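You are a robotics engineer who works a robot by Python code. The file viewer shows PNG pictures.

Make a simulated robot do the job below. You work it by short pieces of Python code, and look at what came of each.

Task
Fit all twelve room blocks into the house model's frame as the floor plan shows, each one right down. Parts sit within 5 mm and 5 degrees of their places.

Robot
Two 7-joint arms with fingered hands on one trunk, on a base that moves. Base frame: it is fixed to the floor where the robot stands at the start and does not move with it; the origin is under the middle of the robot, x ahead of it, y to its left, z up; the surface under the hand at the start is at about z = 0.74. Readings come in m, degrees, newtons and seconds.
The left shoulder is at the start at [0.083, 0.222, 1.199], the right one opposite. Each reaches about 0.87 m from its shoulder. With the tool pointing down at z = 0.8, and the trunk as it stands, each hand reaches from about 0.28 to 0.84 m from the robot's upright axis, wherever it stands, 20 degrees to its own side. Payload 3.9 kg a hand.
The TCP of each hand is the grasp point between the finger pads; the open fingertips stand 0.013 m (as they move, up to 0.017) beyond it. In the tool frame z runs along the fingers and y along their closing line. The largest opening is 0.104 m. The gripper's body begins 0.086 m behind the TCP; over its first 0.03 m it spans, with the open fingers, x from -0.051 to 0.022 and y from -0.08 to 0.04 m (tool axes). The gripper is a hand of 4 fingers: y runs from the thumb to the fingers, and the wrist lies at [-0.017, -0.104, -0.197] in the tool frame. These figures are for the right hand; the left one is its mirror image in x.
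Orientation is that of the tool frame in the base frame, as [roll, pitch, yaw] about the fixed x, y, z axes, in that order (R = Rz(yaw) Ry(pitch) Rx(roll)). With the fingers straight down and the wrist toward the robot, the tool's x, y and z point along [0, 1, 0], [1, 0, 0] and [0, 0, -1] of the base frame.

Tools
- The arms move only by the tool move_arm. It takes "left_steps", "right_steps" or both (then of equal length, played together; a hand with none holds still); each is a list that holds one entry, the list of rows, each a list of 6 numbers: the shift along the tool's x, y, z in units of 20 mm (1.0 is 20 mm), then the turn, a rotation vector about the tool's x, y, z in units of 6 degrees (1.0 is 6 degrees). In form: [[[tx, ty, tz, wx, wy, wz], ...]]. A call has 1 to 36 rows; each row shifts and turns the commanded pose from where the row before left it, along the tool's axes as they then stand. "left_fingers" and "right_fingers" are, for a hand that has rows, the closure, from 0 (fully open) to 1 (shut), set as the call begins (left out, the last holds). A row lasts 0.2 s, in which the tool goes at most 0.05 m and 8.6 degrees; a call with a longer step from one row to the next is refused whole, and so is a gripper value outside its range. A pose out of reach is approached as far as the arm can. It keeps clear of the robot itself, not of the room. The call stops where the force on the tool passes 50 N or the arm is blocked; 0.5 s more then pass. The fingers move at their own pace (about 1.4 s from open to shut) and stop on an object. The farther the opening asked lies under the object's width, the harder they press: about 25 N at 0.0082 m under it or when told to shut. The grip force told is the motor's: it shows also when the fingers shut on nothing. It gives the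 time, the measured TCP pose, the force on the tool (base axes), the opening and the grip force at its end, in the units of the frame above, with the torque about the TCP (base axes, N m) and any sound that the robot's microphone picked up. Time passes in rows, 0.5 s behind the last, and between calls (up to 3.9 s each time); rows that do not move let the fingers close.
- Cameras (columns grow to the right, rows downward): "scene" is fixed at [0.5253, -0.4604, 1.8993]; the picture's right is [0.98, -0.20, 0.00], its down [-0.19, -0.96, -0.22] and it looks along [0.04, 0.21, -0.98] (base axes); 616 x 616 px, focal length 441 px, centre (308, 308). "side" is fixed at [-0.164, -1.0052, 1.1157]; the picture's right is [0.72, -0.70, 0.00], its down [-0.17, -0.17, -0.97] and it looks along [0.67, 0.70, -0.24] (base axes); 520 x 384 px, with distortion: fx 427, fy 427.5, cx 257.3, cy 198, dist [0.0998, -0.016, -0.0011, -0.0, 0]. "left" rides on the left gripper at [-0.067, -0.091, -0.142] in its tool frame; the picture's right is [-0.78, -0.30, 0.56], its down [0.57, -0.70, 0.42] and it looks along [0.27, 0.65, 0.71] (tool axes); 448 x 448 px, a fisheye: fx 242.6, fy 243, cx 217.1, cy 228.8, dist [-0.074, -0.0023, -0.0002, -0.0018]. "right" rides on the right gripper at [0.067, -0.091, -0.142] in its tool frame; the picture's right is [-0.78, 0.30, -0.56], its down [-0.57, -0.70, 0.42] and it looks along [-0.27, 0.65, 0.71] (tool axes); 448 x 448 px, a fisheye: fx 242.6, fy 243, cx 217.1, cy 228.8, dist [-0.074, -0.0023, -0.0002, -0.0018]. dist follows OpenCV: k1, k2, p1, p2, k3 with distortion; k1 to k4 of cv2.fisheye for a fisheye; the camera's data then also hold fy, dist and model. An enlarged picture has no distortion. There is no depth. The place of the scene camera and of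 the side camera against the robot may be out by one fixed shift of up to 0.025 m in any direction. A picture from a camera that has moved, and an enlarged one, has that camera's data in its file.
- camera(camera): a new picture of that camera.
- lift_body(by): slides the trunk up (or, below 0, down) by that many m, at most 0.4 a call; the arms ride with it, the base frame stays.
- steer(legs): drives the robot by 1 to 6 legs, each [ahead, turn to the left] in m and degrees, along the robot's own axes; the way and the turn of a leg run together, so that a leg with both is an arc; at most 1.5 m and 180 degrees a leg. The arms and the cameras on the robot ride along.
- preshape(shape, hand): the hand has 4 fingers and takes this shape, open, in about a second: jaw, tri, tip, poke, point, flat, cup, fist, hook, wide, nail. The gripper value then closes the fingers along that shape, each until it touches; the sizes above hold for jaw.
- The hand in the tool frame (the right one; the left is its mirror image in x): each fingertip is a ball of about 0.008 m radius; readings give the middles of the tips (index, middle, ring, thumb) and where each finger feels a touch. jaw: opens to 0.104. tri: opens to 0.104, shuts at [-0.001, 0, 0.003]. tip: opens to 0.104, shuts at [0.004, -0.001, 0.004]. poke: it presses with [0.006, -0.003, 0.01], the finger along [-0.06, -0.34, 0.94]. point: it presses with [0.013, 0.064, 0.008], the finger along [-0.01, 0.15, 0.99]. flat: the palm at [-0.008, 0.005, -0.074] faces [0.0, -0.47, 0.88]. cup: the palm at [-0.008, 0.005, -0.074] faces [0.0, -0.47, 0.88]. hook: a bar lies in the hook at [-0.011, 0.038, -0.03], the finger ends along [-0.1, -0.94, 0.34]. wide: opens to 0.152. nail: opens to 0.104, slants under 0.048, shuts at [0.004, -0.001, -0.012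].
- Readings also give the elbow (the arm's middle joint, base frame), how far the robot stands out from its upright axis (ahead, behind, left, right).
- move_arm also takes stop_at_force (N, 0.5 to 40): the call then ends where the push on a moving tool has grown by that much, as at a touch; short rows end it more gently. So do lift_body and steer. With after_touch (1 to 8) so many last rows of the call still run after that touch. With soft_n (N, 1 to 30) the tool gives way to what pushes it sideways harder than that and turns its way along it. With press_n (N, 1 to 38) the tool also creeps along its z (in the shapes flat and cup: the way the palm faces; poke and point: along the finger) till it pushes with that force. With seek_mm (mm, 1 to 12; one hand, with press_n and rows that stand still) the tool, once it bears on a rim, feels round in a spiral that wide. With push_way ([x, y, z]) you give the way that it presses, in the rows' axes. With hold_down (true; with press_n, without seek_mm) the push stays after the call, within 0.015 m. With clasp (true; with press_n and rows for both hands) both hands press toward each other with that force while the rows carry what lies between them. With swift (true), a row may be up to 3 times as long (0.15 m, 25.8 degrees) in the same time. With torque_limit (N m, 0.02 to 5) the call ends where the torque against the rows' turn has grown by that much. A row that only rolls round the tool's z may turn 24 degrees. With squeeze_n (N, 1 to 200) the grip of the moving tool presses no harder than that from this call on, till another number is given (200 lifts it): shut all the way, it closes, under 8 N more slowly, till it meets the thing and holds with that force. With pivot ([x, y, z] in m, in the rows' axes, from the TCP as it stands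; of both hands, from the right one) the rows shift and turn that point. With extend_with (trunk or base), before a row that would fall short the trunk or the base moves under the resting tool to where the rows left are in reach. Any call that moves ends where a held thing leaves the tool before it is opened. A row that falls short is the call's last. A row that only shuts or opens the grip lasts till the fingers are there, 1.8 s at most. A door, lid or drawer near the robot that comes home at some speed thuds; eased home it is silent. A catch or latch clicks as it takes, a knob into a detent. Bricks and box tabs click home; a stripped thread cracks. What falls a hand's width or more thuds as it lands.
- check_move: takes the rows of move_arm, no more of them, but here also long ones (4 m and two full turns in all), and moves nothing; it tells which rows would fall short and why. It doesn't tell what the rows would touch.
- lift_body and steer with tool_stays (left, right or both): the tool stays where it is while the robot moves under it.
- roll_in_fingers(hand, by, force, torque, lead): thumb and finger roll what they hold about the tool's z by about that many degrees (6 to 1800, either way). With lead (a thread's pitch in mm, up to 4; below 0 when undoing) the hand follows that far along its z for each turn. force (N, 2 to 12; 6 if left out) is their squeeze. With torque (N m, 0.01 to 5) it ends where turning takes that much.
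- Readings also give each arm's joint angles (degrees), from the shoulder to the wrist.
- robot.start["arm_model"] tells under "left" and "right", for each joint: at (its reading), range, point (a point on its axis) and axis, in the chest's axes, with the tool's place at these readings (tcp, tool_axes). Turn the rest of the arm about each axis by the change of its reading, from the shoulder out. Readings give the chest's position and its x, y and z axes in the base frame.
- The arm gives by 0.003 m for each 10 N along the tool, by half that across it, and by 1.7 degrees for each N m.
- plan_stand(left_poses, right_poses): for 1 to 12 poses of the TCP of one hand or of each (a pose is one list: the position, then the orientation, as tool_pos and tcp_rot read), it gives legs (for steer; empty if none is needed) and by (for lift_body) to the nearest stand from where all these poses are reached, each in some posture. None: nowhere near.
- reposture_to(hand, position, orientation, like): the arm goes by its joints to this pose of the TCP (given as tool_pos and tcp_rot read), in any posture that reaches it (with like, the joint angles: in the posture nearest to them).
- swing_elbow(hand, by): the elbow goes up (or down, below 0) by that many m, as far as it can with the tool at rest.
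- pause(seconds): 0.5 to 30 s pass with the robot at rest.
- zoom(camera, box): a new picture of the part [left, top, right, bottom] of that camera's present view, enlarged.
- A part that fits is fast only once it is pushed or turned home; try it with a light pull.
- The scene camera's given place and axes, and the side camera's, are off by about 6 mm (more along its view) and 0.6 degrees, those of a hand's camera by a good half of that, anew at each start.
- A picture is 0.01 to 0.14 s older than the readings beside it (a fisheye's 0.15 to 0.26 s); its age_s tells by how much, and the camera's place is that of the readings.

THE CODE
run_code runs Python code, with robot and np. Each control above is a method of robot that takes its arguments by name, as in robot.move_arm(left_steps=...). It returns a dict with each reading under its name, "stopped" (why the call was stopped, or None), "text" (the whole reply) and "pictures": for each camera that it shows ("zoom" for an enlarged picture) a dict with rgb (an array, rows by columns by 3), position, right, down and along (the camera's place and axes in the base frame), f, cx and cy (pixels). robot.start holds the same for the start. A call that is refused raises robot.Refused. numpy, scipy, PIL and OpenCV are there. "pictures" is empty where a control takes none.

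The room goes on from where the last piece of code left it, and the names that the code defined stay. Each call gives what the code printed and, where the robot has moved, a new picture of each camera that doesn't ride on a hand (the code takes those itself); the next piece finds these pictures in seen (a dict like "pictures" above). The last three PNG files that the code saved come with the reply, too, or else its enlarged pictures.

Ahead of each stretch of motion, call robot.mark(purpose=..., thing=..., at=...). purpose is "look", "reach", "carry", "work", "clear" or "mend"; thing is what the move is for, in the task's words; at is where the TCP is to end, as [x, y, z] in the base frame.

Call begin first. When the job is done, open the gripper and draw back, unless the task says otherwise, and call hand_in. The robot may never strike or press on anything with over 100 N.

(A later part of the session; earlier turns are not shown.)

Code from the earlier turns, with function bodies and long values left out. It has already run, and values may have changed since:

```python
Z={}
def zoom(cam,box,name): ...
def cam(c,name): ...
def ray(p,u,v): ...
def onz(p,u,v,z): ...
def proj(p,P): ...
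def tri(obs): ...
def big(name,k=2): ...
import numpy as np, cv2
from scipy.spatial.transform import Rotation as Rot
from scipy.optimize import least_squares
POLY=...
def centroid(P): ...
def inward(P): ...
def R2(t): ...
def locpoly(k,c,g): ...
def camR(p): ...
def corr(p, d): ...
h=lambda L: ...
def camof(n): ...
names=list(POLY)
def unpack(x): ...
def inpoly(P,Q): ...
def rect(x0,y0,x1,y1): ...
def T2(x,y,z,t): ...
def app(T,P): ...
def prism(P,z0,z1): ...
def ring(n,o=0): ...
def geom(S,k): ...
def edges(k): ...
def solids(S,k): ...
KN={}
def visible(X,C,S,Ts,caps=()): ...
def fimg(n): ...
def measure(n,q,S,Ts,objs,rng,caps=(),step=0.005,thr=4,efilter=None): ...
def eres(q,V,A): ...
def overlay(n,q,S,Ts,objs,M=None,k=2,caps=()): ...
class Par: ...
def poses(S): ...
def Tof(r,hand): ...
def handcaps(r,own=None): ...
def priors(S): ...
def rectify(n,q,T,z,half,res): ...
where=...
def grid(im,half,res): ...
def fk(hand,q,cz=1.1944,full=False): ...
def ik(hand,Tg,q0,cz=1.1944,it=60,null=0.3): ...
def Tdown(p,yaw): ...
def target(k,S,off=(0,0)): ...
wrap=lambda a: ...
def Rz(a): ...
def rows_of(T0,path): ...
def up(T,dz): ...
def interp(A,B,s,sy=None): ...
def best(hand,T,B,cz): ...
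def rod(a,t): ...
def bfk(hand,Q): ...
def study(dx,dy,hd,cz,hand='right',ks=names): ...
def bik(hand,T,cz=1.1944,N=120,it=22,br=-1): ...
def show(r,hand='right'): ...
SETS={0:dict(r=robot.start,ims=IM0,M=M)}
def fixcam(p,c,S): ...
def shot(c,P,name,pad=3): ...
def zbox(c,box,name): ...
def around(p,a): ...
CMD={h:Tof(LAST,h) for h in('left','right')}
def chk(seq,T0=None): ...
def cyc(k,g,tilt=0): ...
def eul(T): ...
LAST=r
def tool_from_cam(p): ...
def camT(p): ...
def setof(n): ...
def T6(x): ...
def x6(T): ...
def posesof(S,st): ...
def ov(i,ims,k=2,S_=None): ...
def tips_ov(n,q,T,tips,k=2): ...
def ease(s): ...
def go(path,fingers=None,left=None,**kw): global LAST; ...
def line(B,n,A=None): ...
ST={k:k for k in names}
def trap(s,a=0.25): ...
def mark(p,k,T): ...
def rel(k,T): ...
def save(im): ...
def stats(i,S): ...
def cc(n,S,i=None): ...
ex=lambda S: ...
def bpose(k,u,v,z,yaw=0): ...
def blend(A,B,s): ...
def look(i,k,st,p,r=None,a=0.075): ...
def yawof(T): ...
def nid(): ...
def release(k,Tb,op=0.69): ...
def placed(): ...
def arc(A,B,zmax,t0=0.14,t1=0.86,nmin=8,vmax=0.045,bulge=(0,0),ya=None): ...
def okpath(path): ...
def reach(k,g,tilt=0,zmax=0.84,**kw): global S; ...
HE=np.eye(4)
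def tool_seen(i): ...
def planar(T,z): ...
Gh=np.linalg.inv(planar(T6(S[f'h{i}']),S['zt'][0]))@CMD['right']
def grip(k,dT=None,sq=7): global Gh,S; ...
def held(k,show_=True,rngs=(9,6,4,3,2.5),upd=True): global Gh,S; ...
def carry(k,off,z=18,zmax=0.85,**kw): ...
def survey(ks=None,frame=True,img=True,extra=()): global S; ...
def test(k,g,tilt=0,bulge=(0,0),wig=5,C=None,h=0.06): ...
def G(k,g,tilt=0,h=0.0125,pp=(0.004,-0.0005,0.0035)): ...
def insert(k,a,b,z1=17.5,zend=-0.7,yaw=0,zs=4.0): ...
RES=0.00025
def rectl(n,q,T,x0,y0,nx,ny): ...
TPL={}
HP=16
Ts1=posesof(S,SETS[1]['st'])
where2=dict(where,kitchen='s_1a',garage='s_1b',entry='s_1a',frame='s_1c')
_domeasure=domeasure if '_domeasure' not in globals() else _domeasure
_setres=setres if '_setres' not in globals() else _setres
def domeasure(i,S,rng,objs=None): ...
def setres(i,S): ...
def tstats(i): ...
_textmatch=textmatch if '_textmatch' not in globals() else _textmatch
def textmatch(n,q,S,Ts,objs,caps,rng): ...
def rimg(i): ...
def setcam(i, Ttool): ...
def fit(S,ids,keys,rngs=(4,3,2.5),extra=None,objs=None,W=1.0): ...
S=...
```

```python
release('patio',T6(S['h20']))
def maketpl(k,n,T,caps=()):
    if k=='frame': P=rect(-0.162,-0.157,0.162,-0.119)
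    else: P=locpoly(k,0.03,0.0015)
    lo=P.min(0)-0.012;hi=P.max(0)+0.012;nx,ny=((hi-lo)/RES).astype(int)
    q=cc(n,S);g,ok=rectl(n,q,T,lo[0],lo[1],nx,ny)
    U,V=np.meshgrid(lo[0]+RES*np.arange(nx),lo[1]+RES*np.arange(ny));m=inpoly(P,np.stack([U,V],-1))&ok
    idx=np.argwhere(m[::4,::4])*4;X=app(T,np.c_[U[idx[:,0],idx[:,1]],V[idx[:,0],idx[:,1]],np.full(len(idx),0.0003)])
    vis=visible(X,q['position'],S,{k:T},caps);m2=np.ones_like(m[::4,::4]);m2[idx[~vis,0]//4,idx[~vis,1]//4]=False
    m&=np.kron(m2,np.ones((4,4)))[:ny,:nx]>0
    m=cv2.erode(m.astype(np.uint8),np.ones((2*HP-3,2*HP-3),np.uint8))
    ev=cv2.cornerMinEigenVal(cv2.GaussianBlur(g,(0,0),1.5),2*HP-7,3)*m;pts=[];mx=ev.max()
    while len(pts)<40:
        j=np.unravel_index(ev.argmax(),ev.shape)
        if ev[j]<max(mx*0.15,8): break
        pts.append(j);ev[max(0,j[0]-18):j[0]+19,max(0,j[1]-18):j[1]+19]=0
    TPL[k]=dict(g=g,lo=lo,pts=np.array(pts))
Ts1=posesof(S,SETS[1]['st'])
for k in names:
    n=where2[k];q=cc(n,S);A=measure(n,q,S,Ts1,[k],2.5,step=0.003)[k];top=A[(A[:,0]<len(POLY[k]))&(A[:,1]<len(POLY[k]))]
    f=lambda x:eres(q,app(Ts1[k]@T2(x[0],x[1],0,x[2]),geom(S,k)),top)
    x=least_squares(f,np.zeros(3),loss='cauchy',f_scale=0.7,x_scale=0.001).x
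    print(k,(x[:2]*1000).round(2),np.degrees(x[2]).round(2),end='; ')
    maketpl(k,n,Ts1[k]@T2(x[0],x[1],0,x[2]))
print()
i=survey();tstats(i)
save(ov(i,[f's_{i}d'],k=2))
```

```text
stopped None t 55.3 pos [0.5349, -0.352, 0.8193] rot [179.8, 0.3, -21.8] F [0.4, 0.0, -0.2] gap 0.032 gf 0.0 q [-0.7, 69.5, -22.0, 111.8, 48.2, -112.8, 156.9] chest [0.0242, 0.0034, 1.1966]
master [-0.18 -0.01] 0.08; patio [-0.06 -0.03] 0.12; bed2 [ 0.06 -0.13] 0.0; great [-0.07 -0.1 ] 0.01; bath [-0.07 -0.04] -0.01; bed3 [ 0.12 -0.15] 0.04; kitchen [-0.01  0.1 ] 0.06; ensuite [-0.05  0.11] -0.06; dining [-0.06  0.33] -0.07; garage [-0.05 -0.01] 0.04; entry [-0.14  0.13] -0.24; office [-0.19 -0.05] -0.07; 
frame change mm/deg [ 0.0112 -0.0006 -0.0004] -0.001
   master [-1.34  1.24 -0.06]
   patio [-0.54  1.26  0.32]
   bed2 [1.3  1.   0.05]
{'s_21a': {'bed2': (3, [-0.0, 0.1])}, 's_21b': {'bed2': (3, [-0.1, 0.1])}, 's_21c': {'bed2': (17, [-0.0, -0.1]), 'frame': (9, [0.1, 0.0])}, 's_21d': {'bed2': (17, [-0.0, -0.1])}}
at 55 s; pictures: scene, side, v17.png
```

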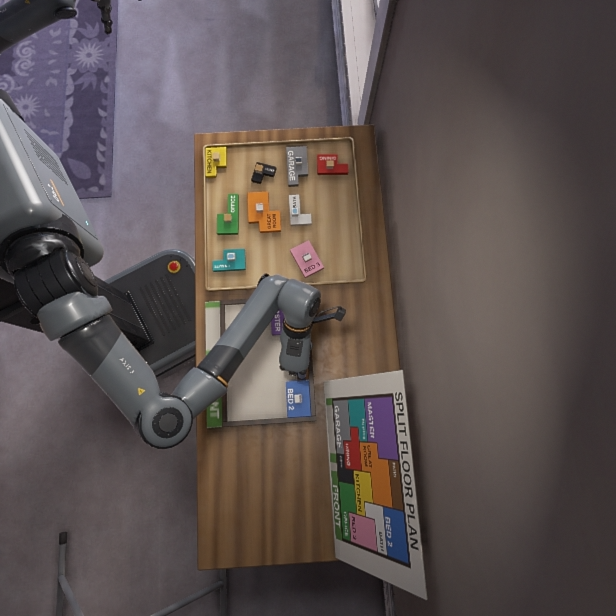

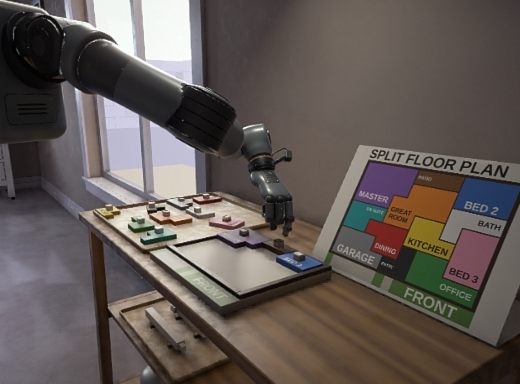

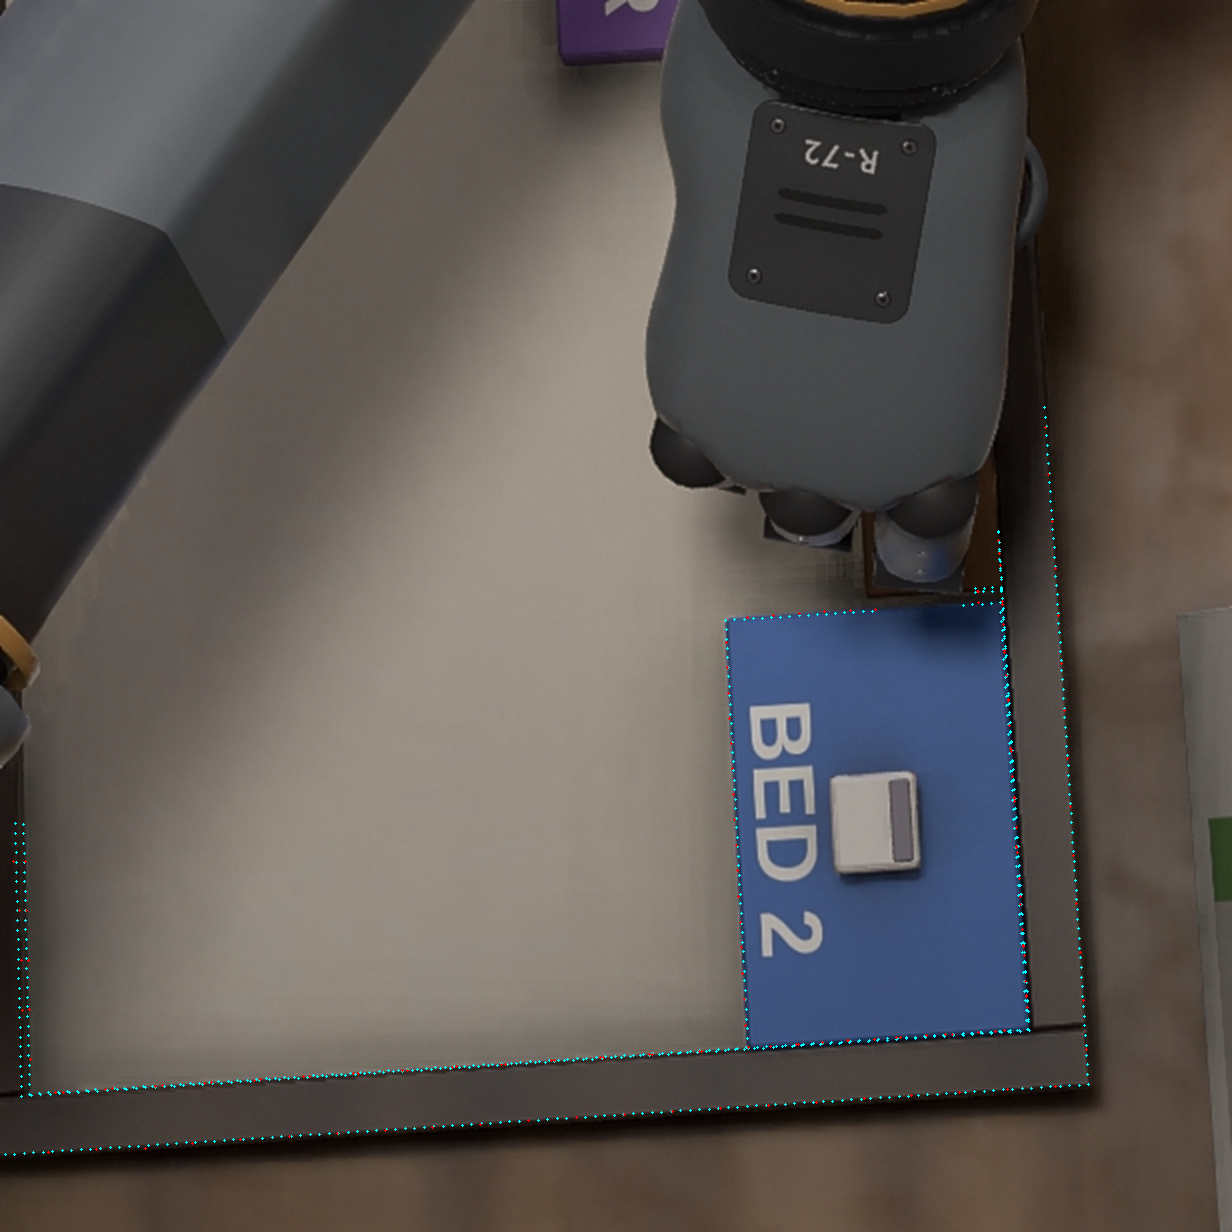

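```python
def G(k,g,tilt=0,h=0.0125,pp=(0.004,-0.0005,0.0035)):
    R=Rot.from_euler('xyz',[180,0,90*g],degrees=True).as_matrix()@Rot.from_euler('y',tilt,degrees=True).as_matrix()@Rz(13.8 if g%2 else 15)
    c=KN[k].copy();j=g%2;c[j]-=np.clip(c[j]*0.85,-0.003,0.003)
    T=np.eye(4);T[:3,:3]=R;T[:3,3]=np.r_[c,h]-R@np.array(pp);return T
ERR=[np.eye(4)]
def look(i,k,st,p,r=None,a=0.075,keep=False):
    P=around(p,a)
    ims=[shot('scene',P,f'{i}a'),shot('side',around(p,a*0.8),f'{i}a'),zbox('right',[120,195,280,355],f'{i}a'),zbox('right',[40,200,170,330],f'{i}c'),zbox('right',[130,110,260,240],f'{i}d'),zbox('right',[110,290,240,400],f'{i}e'),zbox('right',[200,300,330,420],f'{i}f')]
    SETS[i]=dict(r=r or LAST,ims=ims,st=dict(st),cmd=CMD['right'].copy());setcam(i,CMD['right']@(ERR[0] if keep else np.eye(4)))
    return ims
def track(i):
    ERR[0]=np.linalg.inv(SETS[i]['cmd'])@tool_seen(i);e=x6(ERR[0]);print('tool error (tool axes)',(e[:3]*1000).round(1),np.degrees(e[3:]).round(2))
def reach(k,g,tilt=0,zmax=0.84,**kw):
    global S
    Ts=posesof(S,ST);A=Ts[k]@G(k,g,tilt);path=arc(CMD['right'],A,zmax,t0=0.0,t1=0.82,**kw)
    assert okpath(path)
    mark('reach',k,A);go(path,fingers=0.66);print(len(path),'cmd',A[:3,3],LAST.get('right_touch'))
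    i=nid();look(i,k,ST,Ts[k][:3,3]);S=fit(S,[i],[f'nr{i}'],rngs=(-3,2.5));track(i)
    return i
def grip(k,dT=None,sq=7):
    global S,Gh
    Ts=posesof(S,ST);C=CMD['right'] if dT is None else dT
    go([C] if dT is None else [C,C,C,C],fingers=1.0,squeeze_n=sq);print(LAST.get('right_touch'),LAST.get('right_mean force'))
    i=nid();st=dict(ST);st[k]=f'h{i}';S[f'h{i}']=S[k].copy();look(i,k,st,Ts[k][:3,3],keep=True)
    S=fit(S,[i],[f'nr{i}',f'h{i}'],rngs=(-4,-3,2.5));T=posesof(S,st)[k]
    d=x6(np.linalg.inv(Ts[k])@T);print('moved by grip',d[:2]*1000,np.degrees(d[5]))
    Gh=np.linalg.inv(T)@CMD['right'];return i
def held(k,show_=True,rngs=(-8,-5,4,2.5,2),upd=True,keep=False):
    global S,Gh
    i=nid();st=dict(ST);st[k]=f'h{i}';S[f'h{i}']=x6(CMD['right']@np.linalg.inv(Gh));e=rel(k,T6(S[f'h{i}']))
    look(i,k,st,S[f'h{i}'][:3],keep=keep)
    S=fit(S,[i],[f'nr{i}',f'h{i}'],rngs=rngs);track(i)
    print('expected',e,'\nmeasured',rel(k,T6(S[f'h{i}'])))
    s=SETS[i];Ts=posesof(S,st)
    print({n:(len(s['M'][n][k]),round(float(np.median(abs(eres(cc(n,S,i),app(Ts[k],geom(S,k)),s['M'][n][k])))),2)) for n in s['ims'] if k in s['M'][n]});tstats(i)
    if upd: Gh=np.linalg.inv(T6(S[f'h{i}']))@CMD['right']
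    if show_: save(ov(i,[f'r_{i}a',f'd_{i}a']))
    return i
def insert(k,a,b,z1=17.5,zend=-0.7,yaw=0,zs=4.0):
    a=np.array(a,float);b=np.array(b,float)
    P1=bpose(k,*a,z1,yaw)@Gh
    L=[(0,z1-1.5),(0,z1-5),(0,8),(0.0,zs),(0.5,2),(1,0.8),(1,0),(1,zend)] if np.linalg.norm(a-b)>0.5 else [(0,z1-1.5),(0,z1-5),(0,8),(0,4),(0.5,1),(1,zend)]
    path=[blend(CMD['right'],P1,0.6),P1]+[bpose(k,*(a+(b-a)*s),z,yaw)@Gh for s,z in L]
    assert okpath(path)
    r=go(path,stop_at_force=4)
    return held(k,rngs=(-3,2.2,1.8),keep=True)
test('office',0,bulge=(0.1,0));test('office',0,bulge=(0.13,0));test('office',1,bulge=(0.12,0))
```

```text
office 0 0 (0.1, 0) 65 247 [6, 7, 8, 18, 19, 20, 21] every row is in reach
office 0 0 (0.13, 0) 65 247 [6, 7, 8, 18, 19, 20, 21] every row is in reach
office 1 0 (0.12, 0) 156 -22 [9, 10, 11, 20, 21, 22, 23] every row is in reach
at 55 s; pictures: scene, side
```

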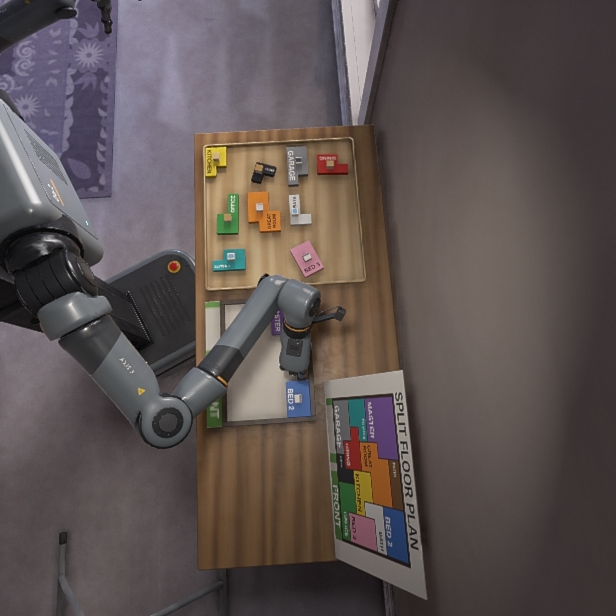

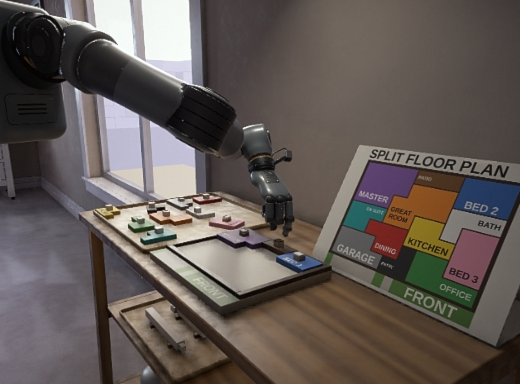

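```python
def findpath(A,B,zmax,bs=(0,0.05,0.09,0.13),**kw):
    for b in bs:
        path=arc(A,B,zmax,bulge=(b,0),**kw)
        if okpath(path): print('bulge',b);return b
    raise Exception('no path')
Ts=posesof(S,ST);b=findpath(CMD['right'],Ts['office']@G('office',0),0.84,bs=(0.04,0.08,0.12),t0=0.0,t1=0.82)
i=reach('office',0,bulge=(b,0))
save(ov(i,[f'r_{i}a',f'd_{i}a']))
```

```text
bulge 0.04
stopped None t 59.7 pos [0.4132, 0.077, 0.7723] rot [179.8, -0.1, 65.1] F [-0.4, -0.2, -0.4] gap 0.0351 gf 0.1 q [51.6, 35.2, -96.8, 120.4, 24.8, -107.7, 146.2] chest [0.025, 0.0039, 1.1936]
20 cmd [0.4149 0.0776 0.774 ] None
tool error (tool axes) [-0.4 -1.4  0. ] [-0.24  0.06  0.05]
at 60 s; pictures: scene, side, v18.png
```

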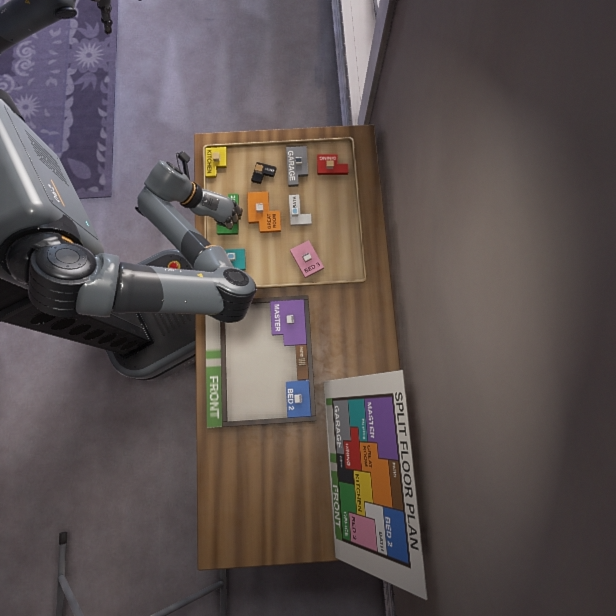

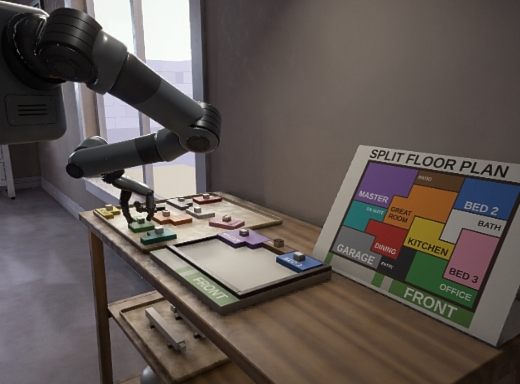

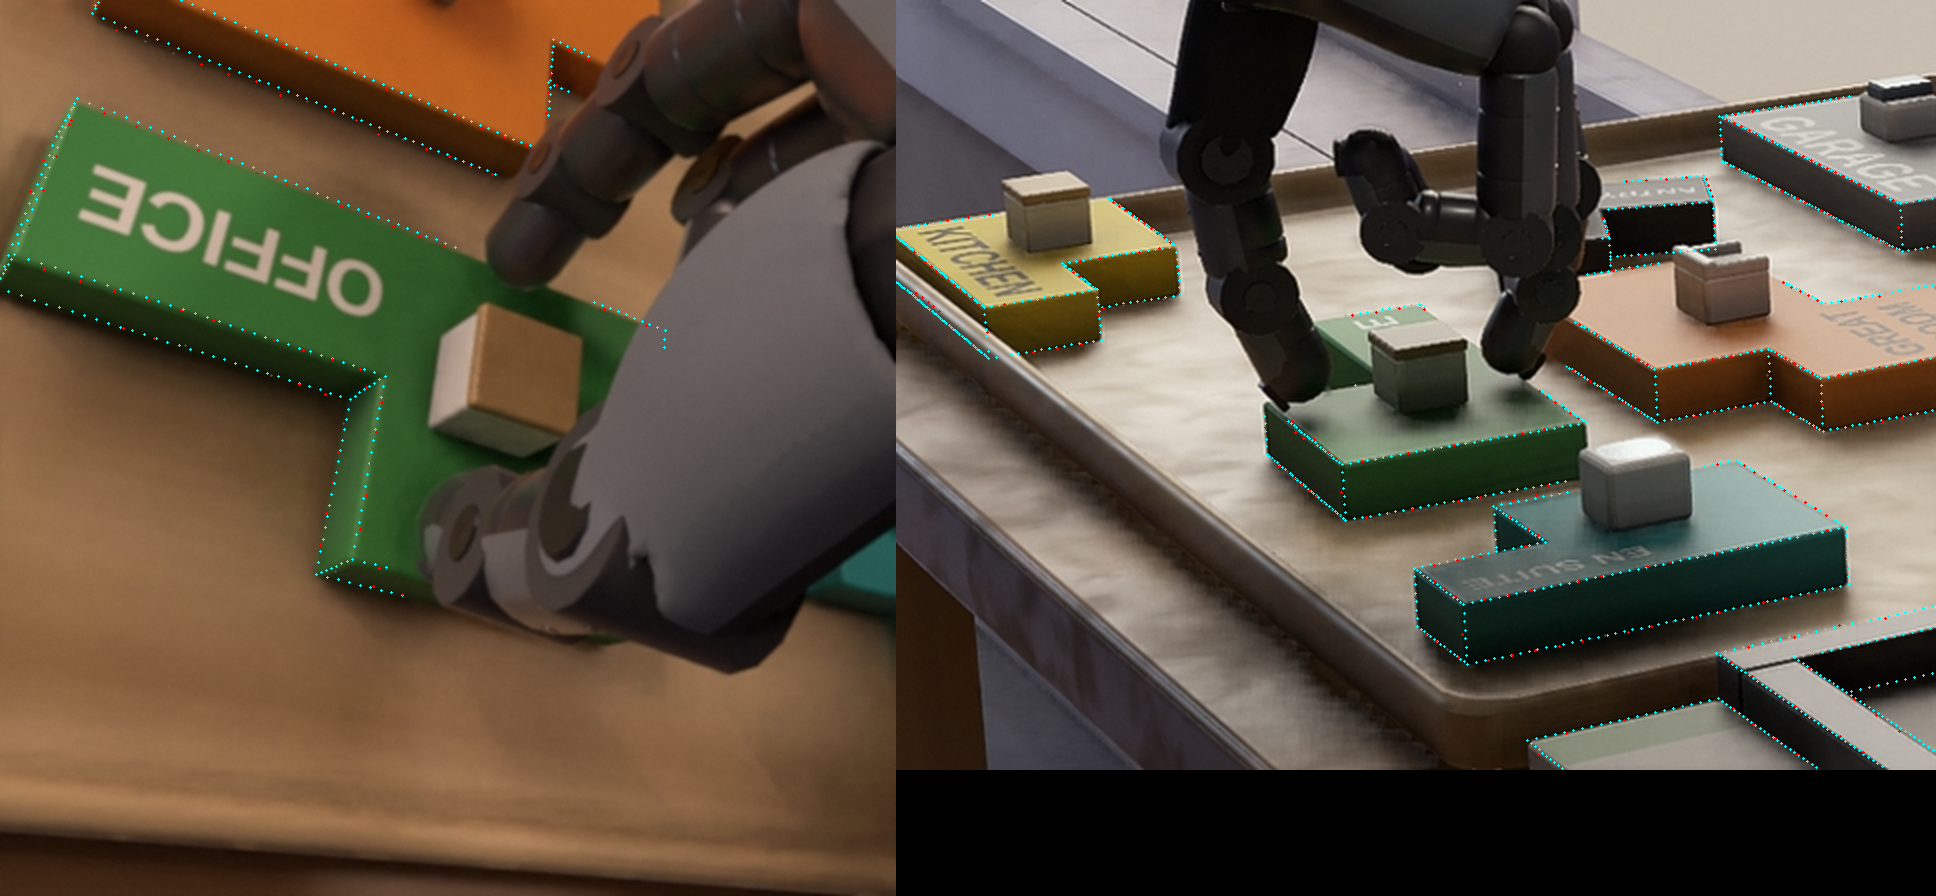

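```python
j=survey();tstats(j)
grip('office',sq=8)
def carry(k,off,z=19,zmax=0.85,bs=(0,0.05,0.09,0.13),**kw):
    B=bpose(k,off[0],off[1],z)@Gh;kw={**dict(t0=0.13,t1=0.88),**kw};b=findpath(CMD['right'],B,zmax,bs=bs,**kw)
    path=arc(CMD['right'],B,zmax,bulge=(b,0),**kw)
    assert okpath(path[:33]+[path[-1],up(B,-0.02)]) if len(path)>33 else okpath(path+[up(B,-0.02)])
    mark('carry',k,target(k,S)@Gh);go(path);print(len(path))
    return held(k)
i=carry('office',(-1,1),z=20,bs=(0.08,0.11,0.14),t0=0.12)
```

```text
frame change mm/deg [-0.0207  0.007  -0.0178] -0.001
   master [-0.88  1.26 -0.07]
   patio [-0.75  1.19 -0.38]
   bed2 [1.29 1.03 0.09]
{'s_23a': {'master': (31, [-0.0, 0.1]), 'patio': (9, [-0.1, 0.0]), 'bed2': (3, [-0.1, 0.1]), 'frame': (19, [-0.0, 0.1])}, 's_23b': {'master': (31, [0.0, 0.1]), 'patio': (9, [-0.0, 0.0]), 'bed2': (3, [-0.1, 0.1])}, 's_23c': {'patio': (9, [-0.1, -0.0]), 'bed2': (17, [-0.0, -0.1]), 'frame': (34, [0.0, -0.0])}, 's_23d': {'patio': (9, [-0.0, -0.0]), 'bed2': (17, [-0.0, -0.1])}}
stopped None t 61.4 pos [0.4135, 0.0768, 0.7724] rot [179.8, -0.1, 65.0] F [-0.3, -1.0, 0.0] gap 0.0131 gf 8.4 q [51.6, 35.3, -96.8, 120.4, 24.7, -107.7, 146.2] chest [0.025, 0.0039, 1.1936]
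[[0.0064, 0.0061, 0.0042], None, None, [0.0013, -0.0106, 0.0027]] [-0.04, -0.12, 0.2]
moved by grip [0.027 4.008] 2.3221539906841584
bulge 0.08
stopped None t 69.1 pos [0.3634, -0.3825, 0.8097] rot [180.0, -0.3, -115.1] F [-0.3, 0.1, -0.8] gap 0.0126 gf 8.2 q [79.9, 114.0, -127.7, 117.2, 120.1, -67.9, -142.8] chest [0.0236, 0.0026, 1.1971]
32
tool error (tool axes) [ 0.4 -1.6  0.9] [-0.04  0.24  0.04]
expected [-1.  1. 20.  0.  0.  0.] 
measured [ 0.26  0.3  20.56  0.46 -0.09 -3.74]
{'d_25a': (80, 0.42), 'r_25a': (68, 0.66), 'r_25c': (33, 0.53), 'r_25d': (6, 2.34), 'r_25e': (25, 0.58), 'r_25f': (16, 0.42)}
{'r_25a': {'frame': (24, [0.0, 0.0]), 'office': (21, [-0.1, 0.0])}, 'r_25c': {'frame': (9, [-0.0, 0.1]), 'office': (16, [0.0, 0.0])}, 'r_25d': {'frame': (18, [-0.0, -0.1])}, 'r_25f': {'master': (31, [-0.1, -0.0])}}
at 69 s; pictures: scene, side, v19.png
```

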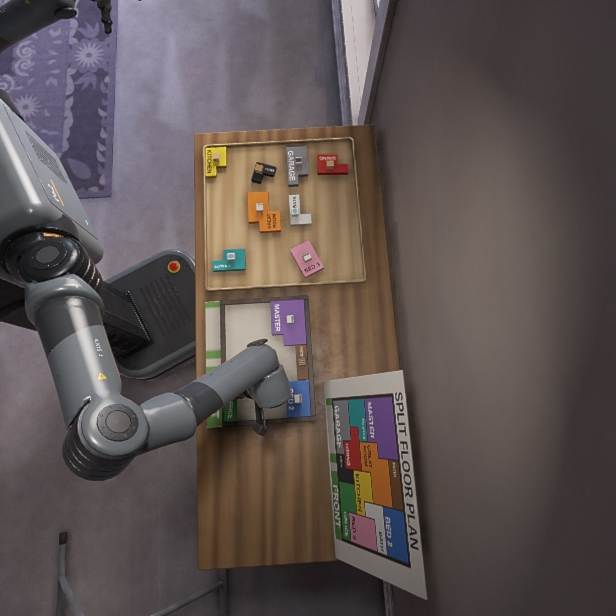

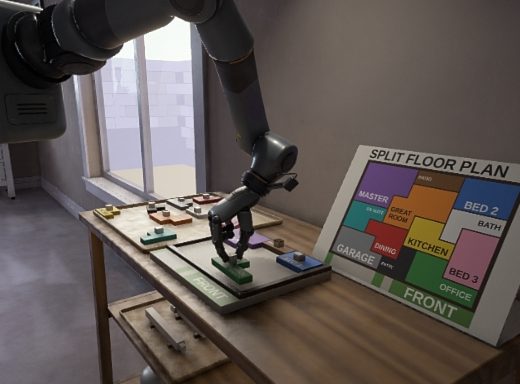

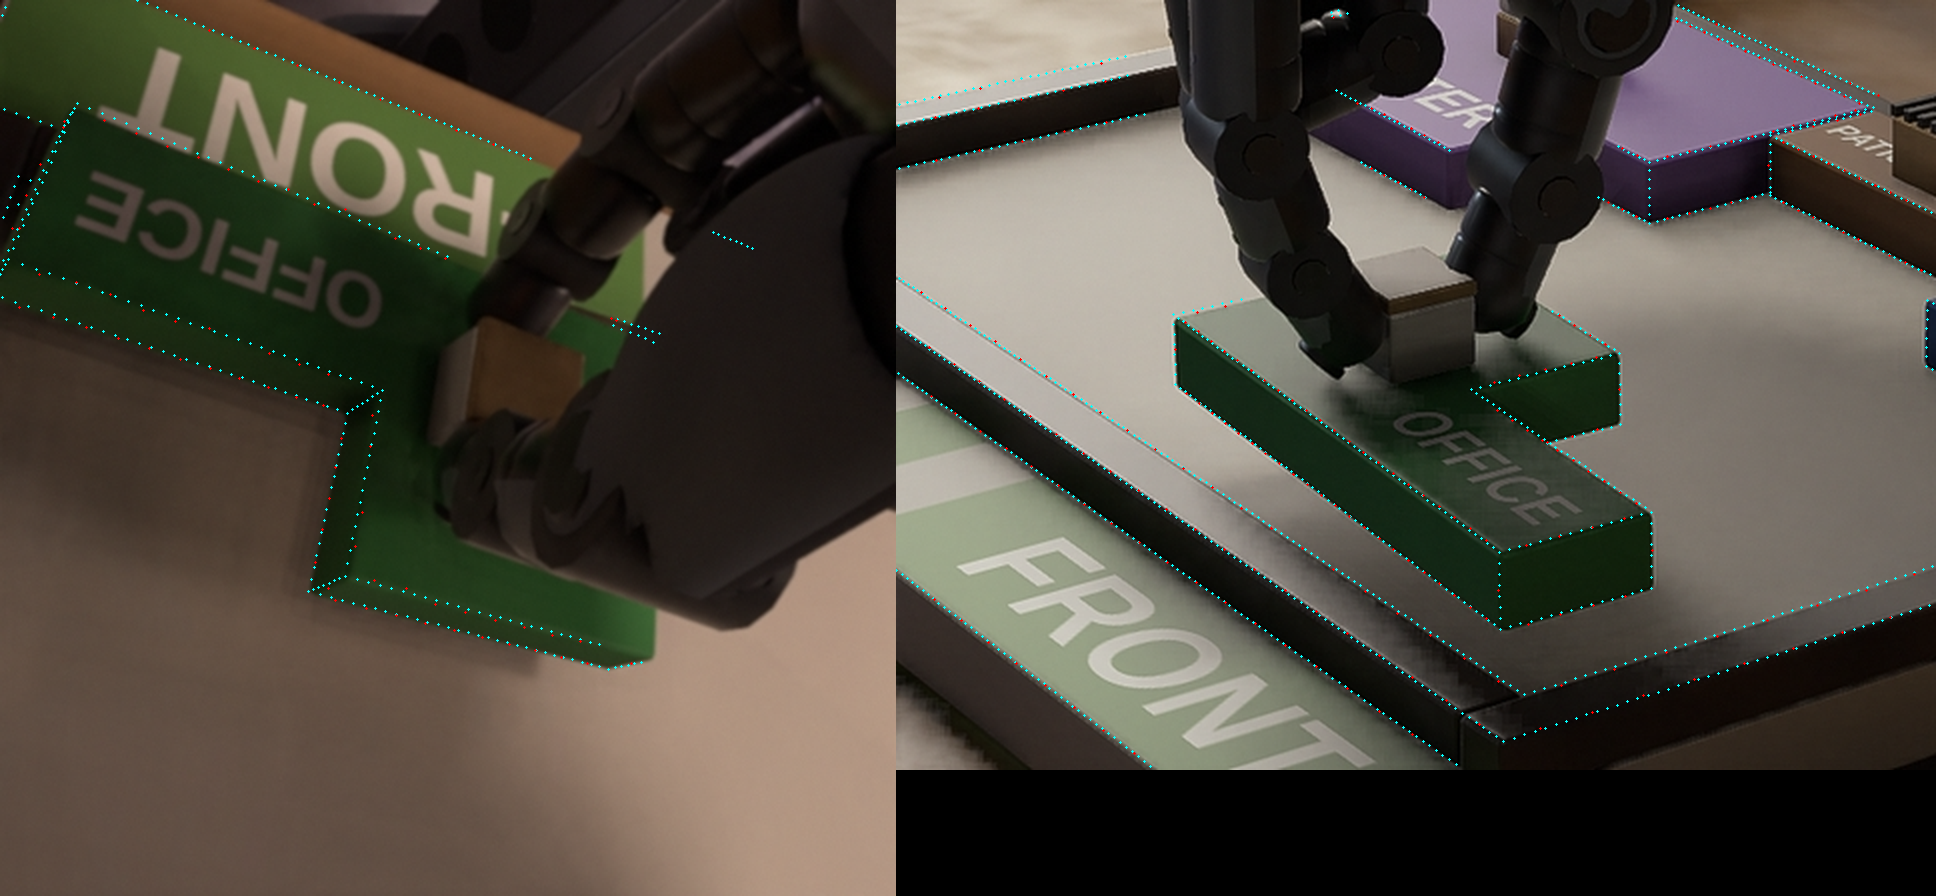

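```python
i=insert('office',(-1.3,1.5),(1.2,-1.2),z1=16)
```

```text
stopped None t 71.4 pos [0.361, -0.3825, 0.7888] rot [179.4, -0.2, -111.1] F [1.6, 1.1, 2.5] gap 0.0116 gf 8.0 q [77.4, 109.0, -128.7, 115.3, 119.9, -64.8, -145.9] chest [0.0238, 0.003, 1.1971]
tool error (tool axes) [ 0.  -2.2 -0.2] [-0.05  0.28 -0.19]
expected [ 1.2 -1.2 -0.7  0.   0.   0. ] 
measured [ 0.35 -0.39  0.1   1.31  0.83  0.11]
{'d_26a': (46, 0.48), 'r_26a': (57, 0.68), 'r_26c': (19, 0.63), 'r_26d': (8, 1.14), 'r_26e': (24, 0.84), 'r_26f': (16, 0.66)}
{'r_26a': {'frame': (20, [0.0, 0.0]), 'office': (21, [-0.1, 0.1])}, 'r_26c': {'frame': (8, [-0.1, 0.0]), 'office': (16, [0.0, 0.1])}, 'r_26d': {'frame': (20, [-0.1, -0.0])}, 'r_26f': {'master': (31, [-0.0, -0.0])}}
at 71 s; pictures: scene, side, v20.png
```

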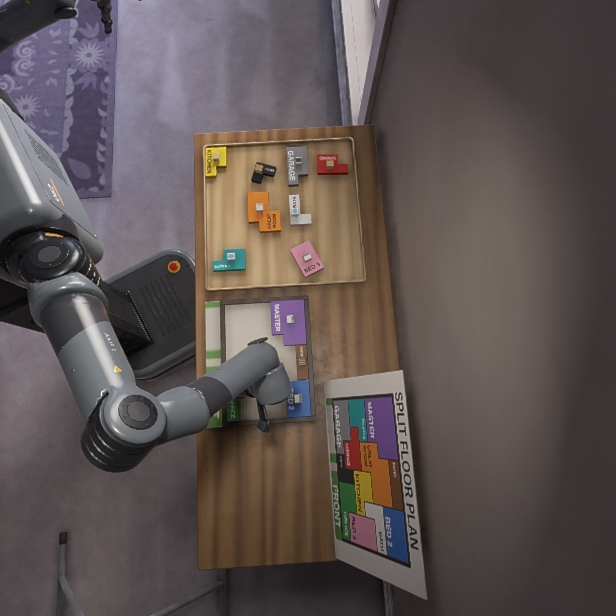

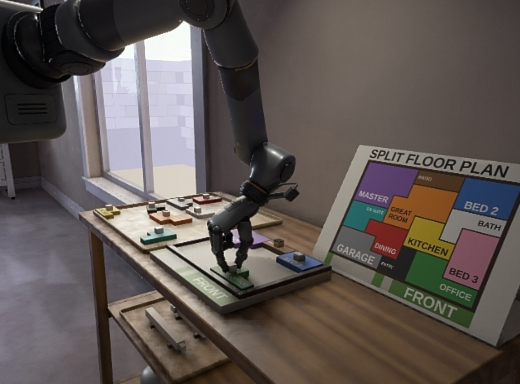

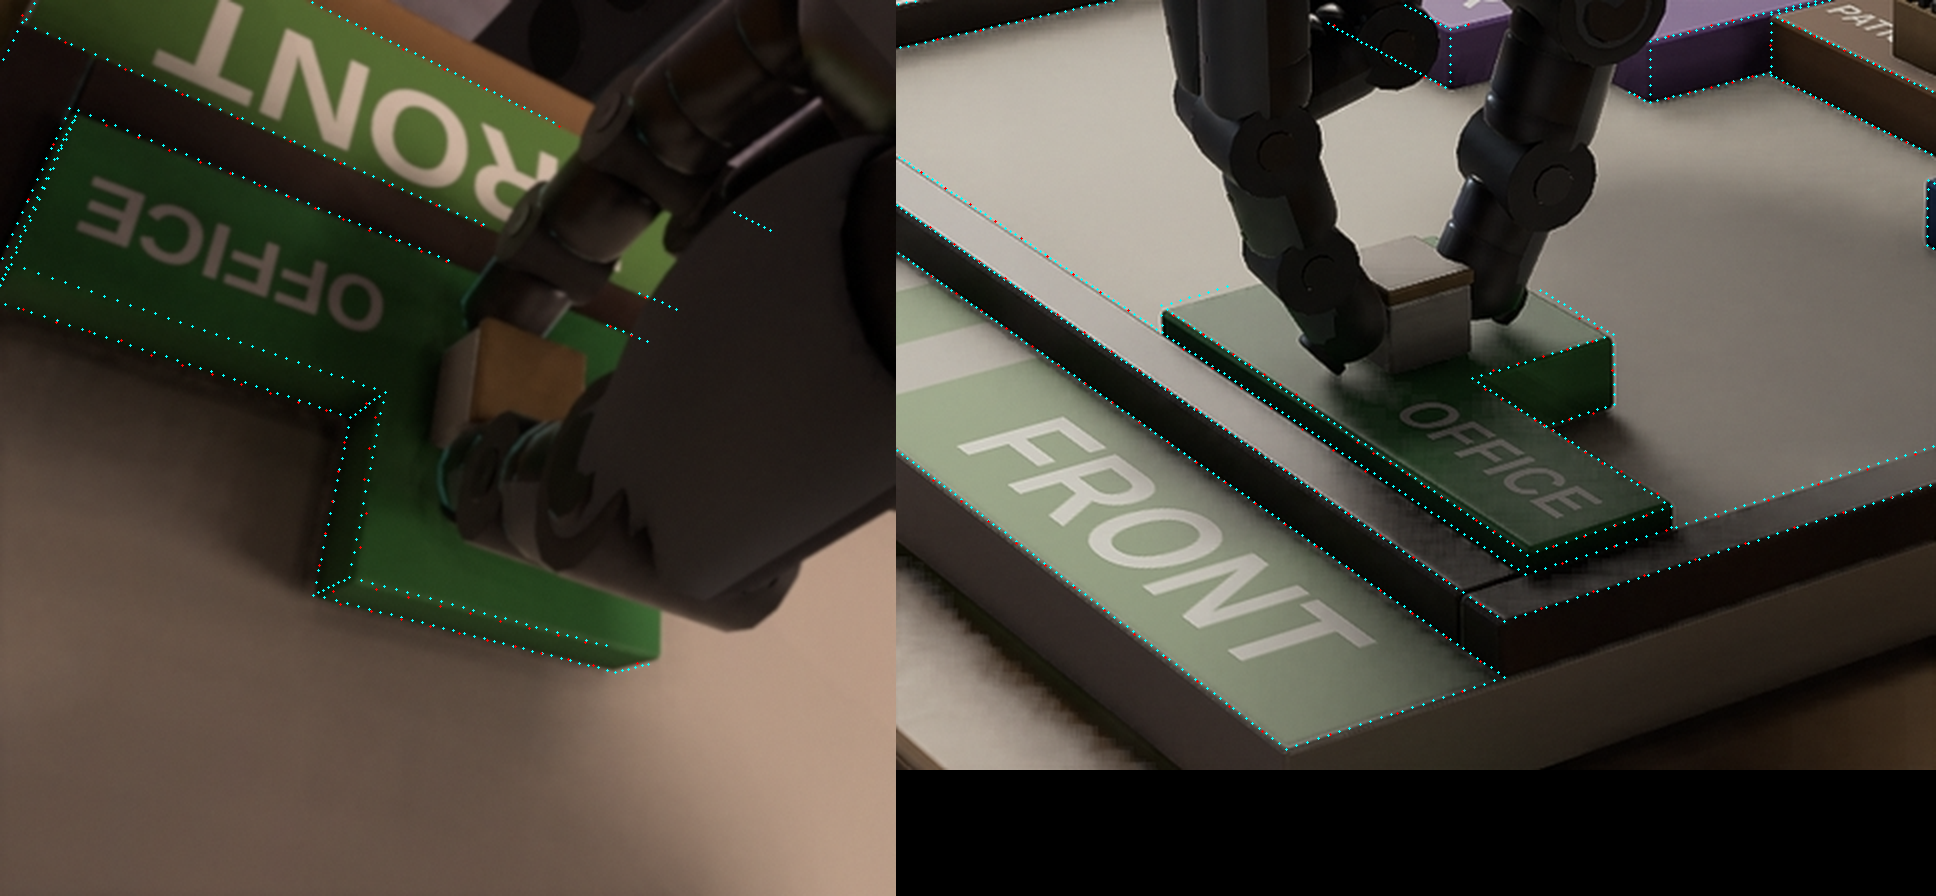

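```python
def survey(ks=None,img=False,rngs=(-3,2.2,1.8)):
    global S
    i=nid()
    ims=[zbox('scene',b,f'{i}{c}') for c,b in zip('abcd',[[205,290,308,393],[225,290,328,393],[205,330,308,433],[225,330,328,433]])]
    ims+=[zbox('side',b,f'{i}{c}') for c,b in zip('abcd',[[160,222,247,286],[215,215,302,279],[190,255,277,319],[250,232,337,296]])]
    SETS[i]=dict(r=LAST,ims=ims,st=dict(ST))
    pl=[n for n in names if ST[n].endswith('@f')];f0=S['frame'].copy()
    keys=[n+'@f' for n in (ks or pl)];old={k:S[k].copy() for k in keys}
    ex=lambda S:np.concatenate([(S[k]-old[k])/[0.001,0.001,0.02] for k in keys]+[(S['frame']-f0)/[0.0005,0.0005,0.0002,0.002]])
    S=fit(S,[i],keys+['frame'],rngs=rngs,objs=pl+['frame'],extra=ex)
    d=(S['frame']-f0);print('frame change mm/deg',(d[:3]*1000).round(2),np.degrees(d[3]).round(3))
    Ts=posesof(S,ST)
    for k in pl: print('  ',k,rel(k,Ts[k])[[0,1,5]],'label pts',sum(len(D.get(k,[])) for D in SETS[i]['P'].values()))
    return i
release('office',T6(S[f'h{i}']))
test('garage',3);test('garage',3,bulge=(0.05,0))
Ts=posesof(S,ST);b=findpath(CMD['right'],Ts['garage']@G('garage',3),0.84,t0=0.0,t1=0.82)
i=reach('garage',3,bulge=(b,0))
j=survey()
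save(ov(i,[f'r_{i}a',f'd_{i}a']))
```

```text
stopped None t 73.7 pos [0.361, -0.3833, 0.8186] rot [179.5, -0.2, -111.1] F [0.1, 0.5, 0.5] gap 0.0314 gf 0.2 q [79.1, 115.5, -125.5, 119.1, 117.7, -70.8, -143.9] chest [0.0235, 0.0027, 1.1971]
garage 3 0 (0, 0) 158 158 [9, 10, 11, 18, 19, 20, 21] every row is in reach
garage 3 0 (0.05, 0) 158 158 [9, 10, 11, 18, 19, 20, 21] every row is in reach
bulge 0
stopped None t 79.7 pos [0.6417, 0.2103, 0.7739] rot [-179.8, 0.2, 158.9] F [-0.4, 0.6, -0.1] gap 0.0337 gf 0.0 q [94.5, 19.6, -129.5, 68.3, 137.5, -5.5, -14.0] chest [0.0242, 0.0043, 1.1979]
28 cmd [0.6428 0.2104 0.774 ] None
tool error (tool axes) [2.  0.8 1.7] [ 0.18  0.16 -0.45]
frame change mm/deg [-0.01  0.    0.  ] -0.0
   master [-0.89  1.26 -0.05] label pts 62
   patio [-0.75  1.2  -0.39] label pts 36
   bed2 [1.28 1.04 0.09] label pts 40
   office [ 0.74 -0.37 -0.02] label pts 42
at 80 s; pictures: scene, side, v21.png
```

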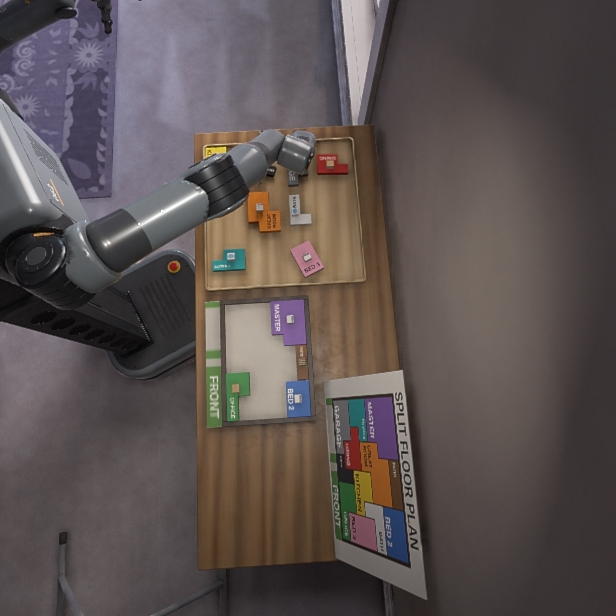

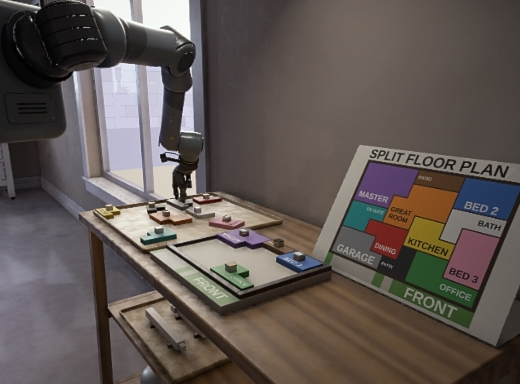

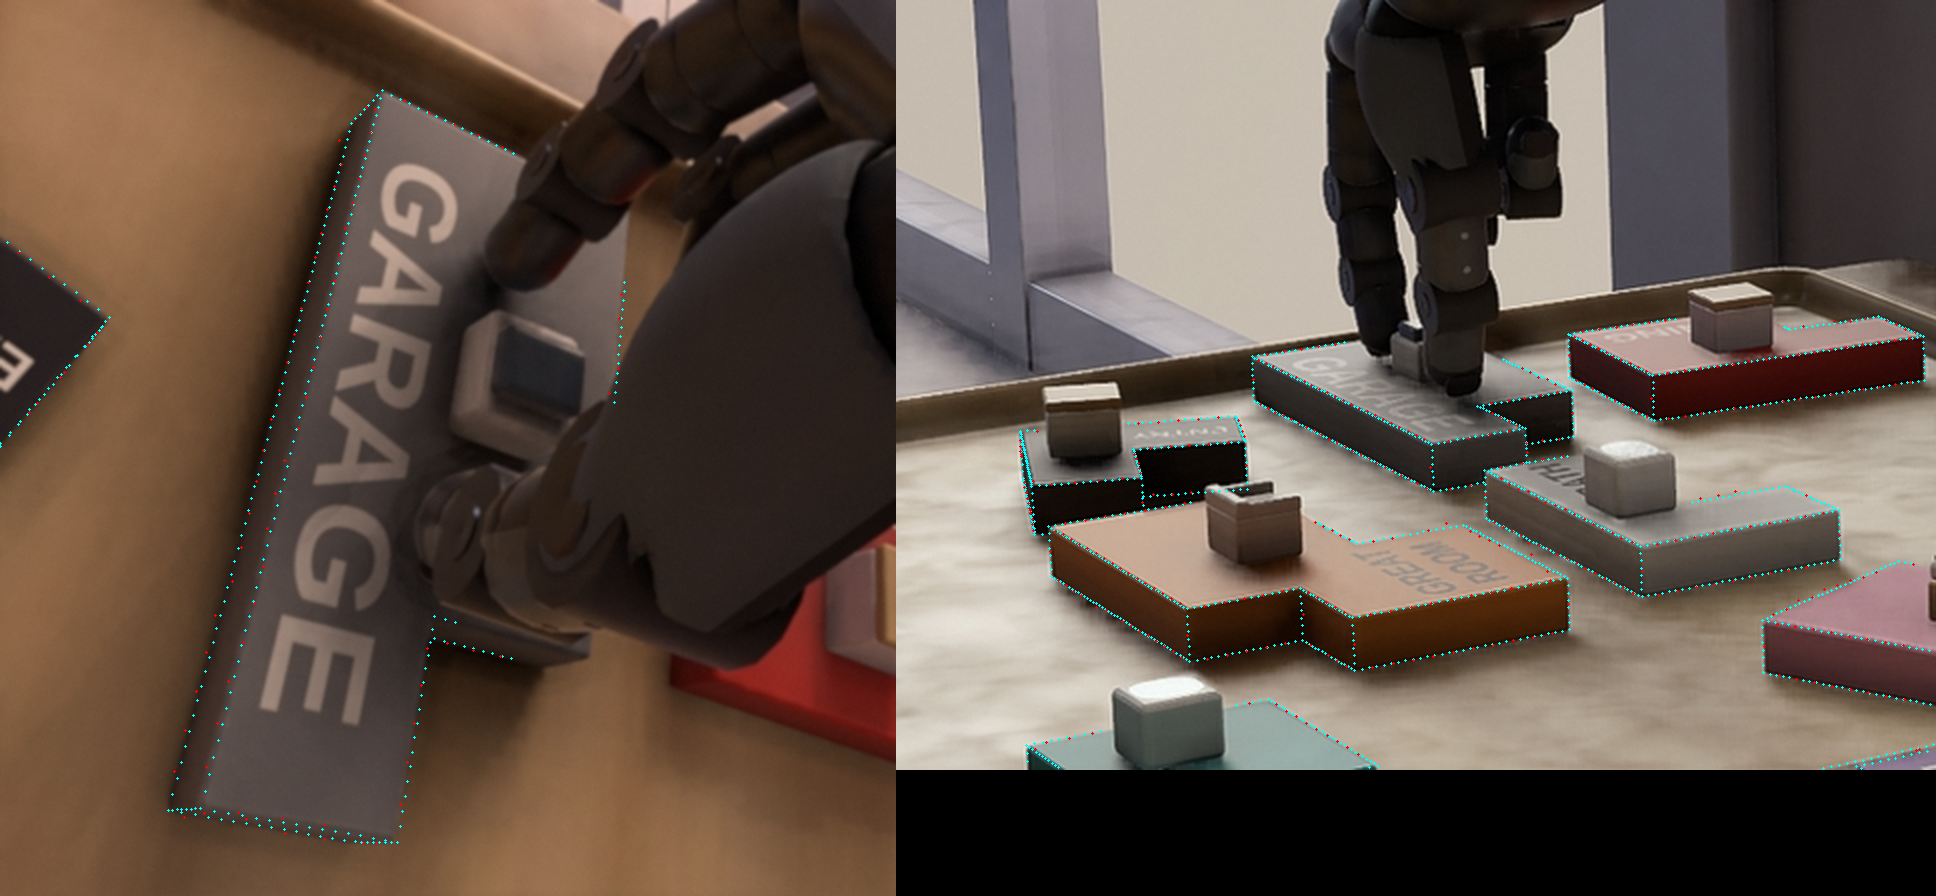

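```python
j=grip('garage',up(CMD['right'],-0.001),sq=8)
save(ov(j,[f'r_{j}a',f'd_{j}a']))
```

```text
stopped None t 80.9 pos [0.643, 0.2118, 0.7731] rot [-179.9, 0.2, 158.9] F [1.1, 1.0, 0.7] gap 0.0153 gf 7.9 q [94.3, 19.5, -129.4, 68.1, 137.4, -5.5, -14.0] chest [0.0242, 0.0044, 1.1979]
[[0.0083, 0.0083, 0.0065], None, None, [0.0005, -0.0124, 0.0025]] [0.35, 0.6, 1.37]
moved by grip [ 1.9351 -0.3569] 0.059462350411587796
at 81 s; pictures: scene, side, v22.png
```

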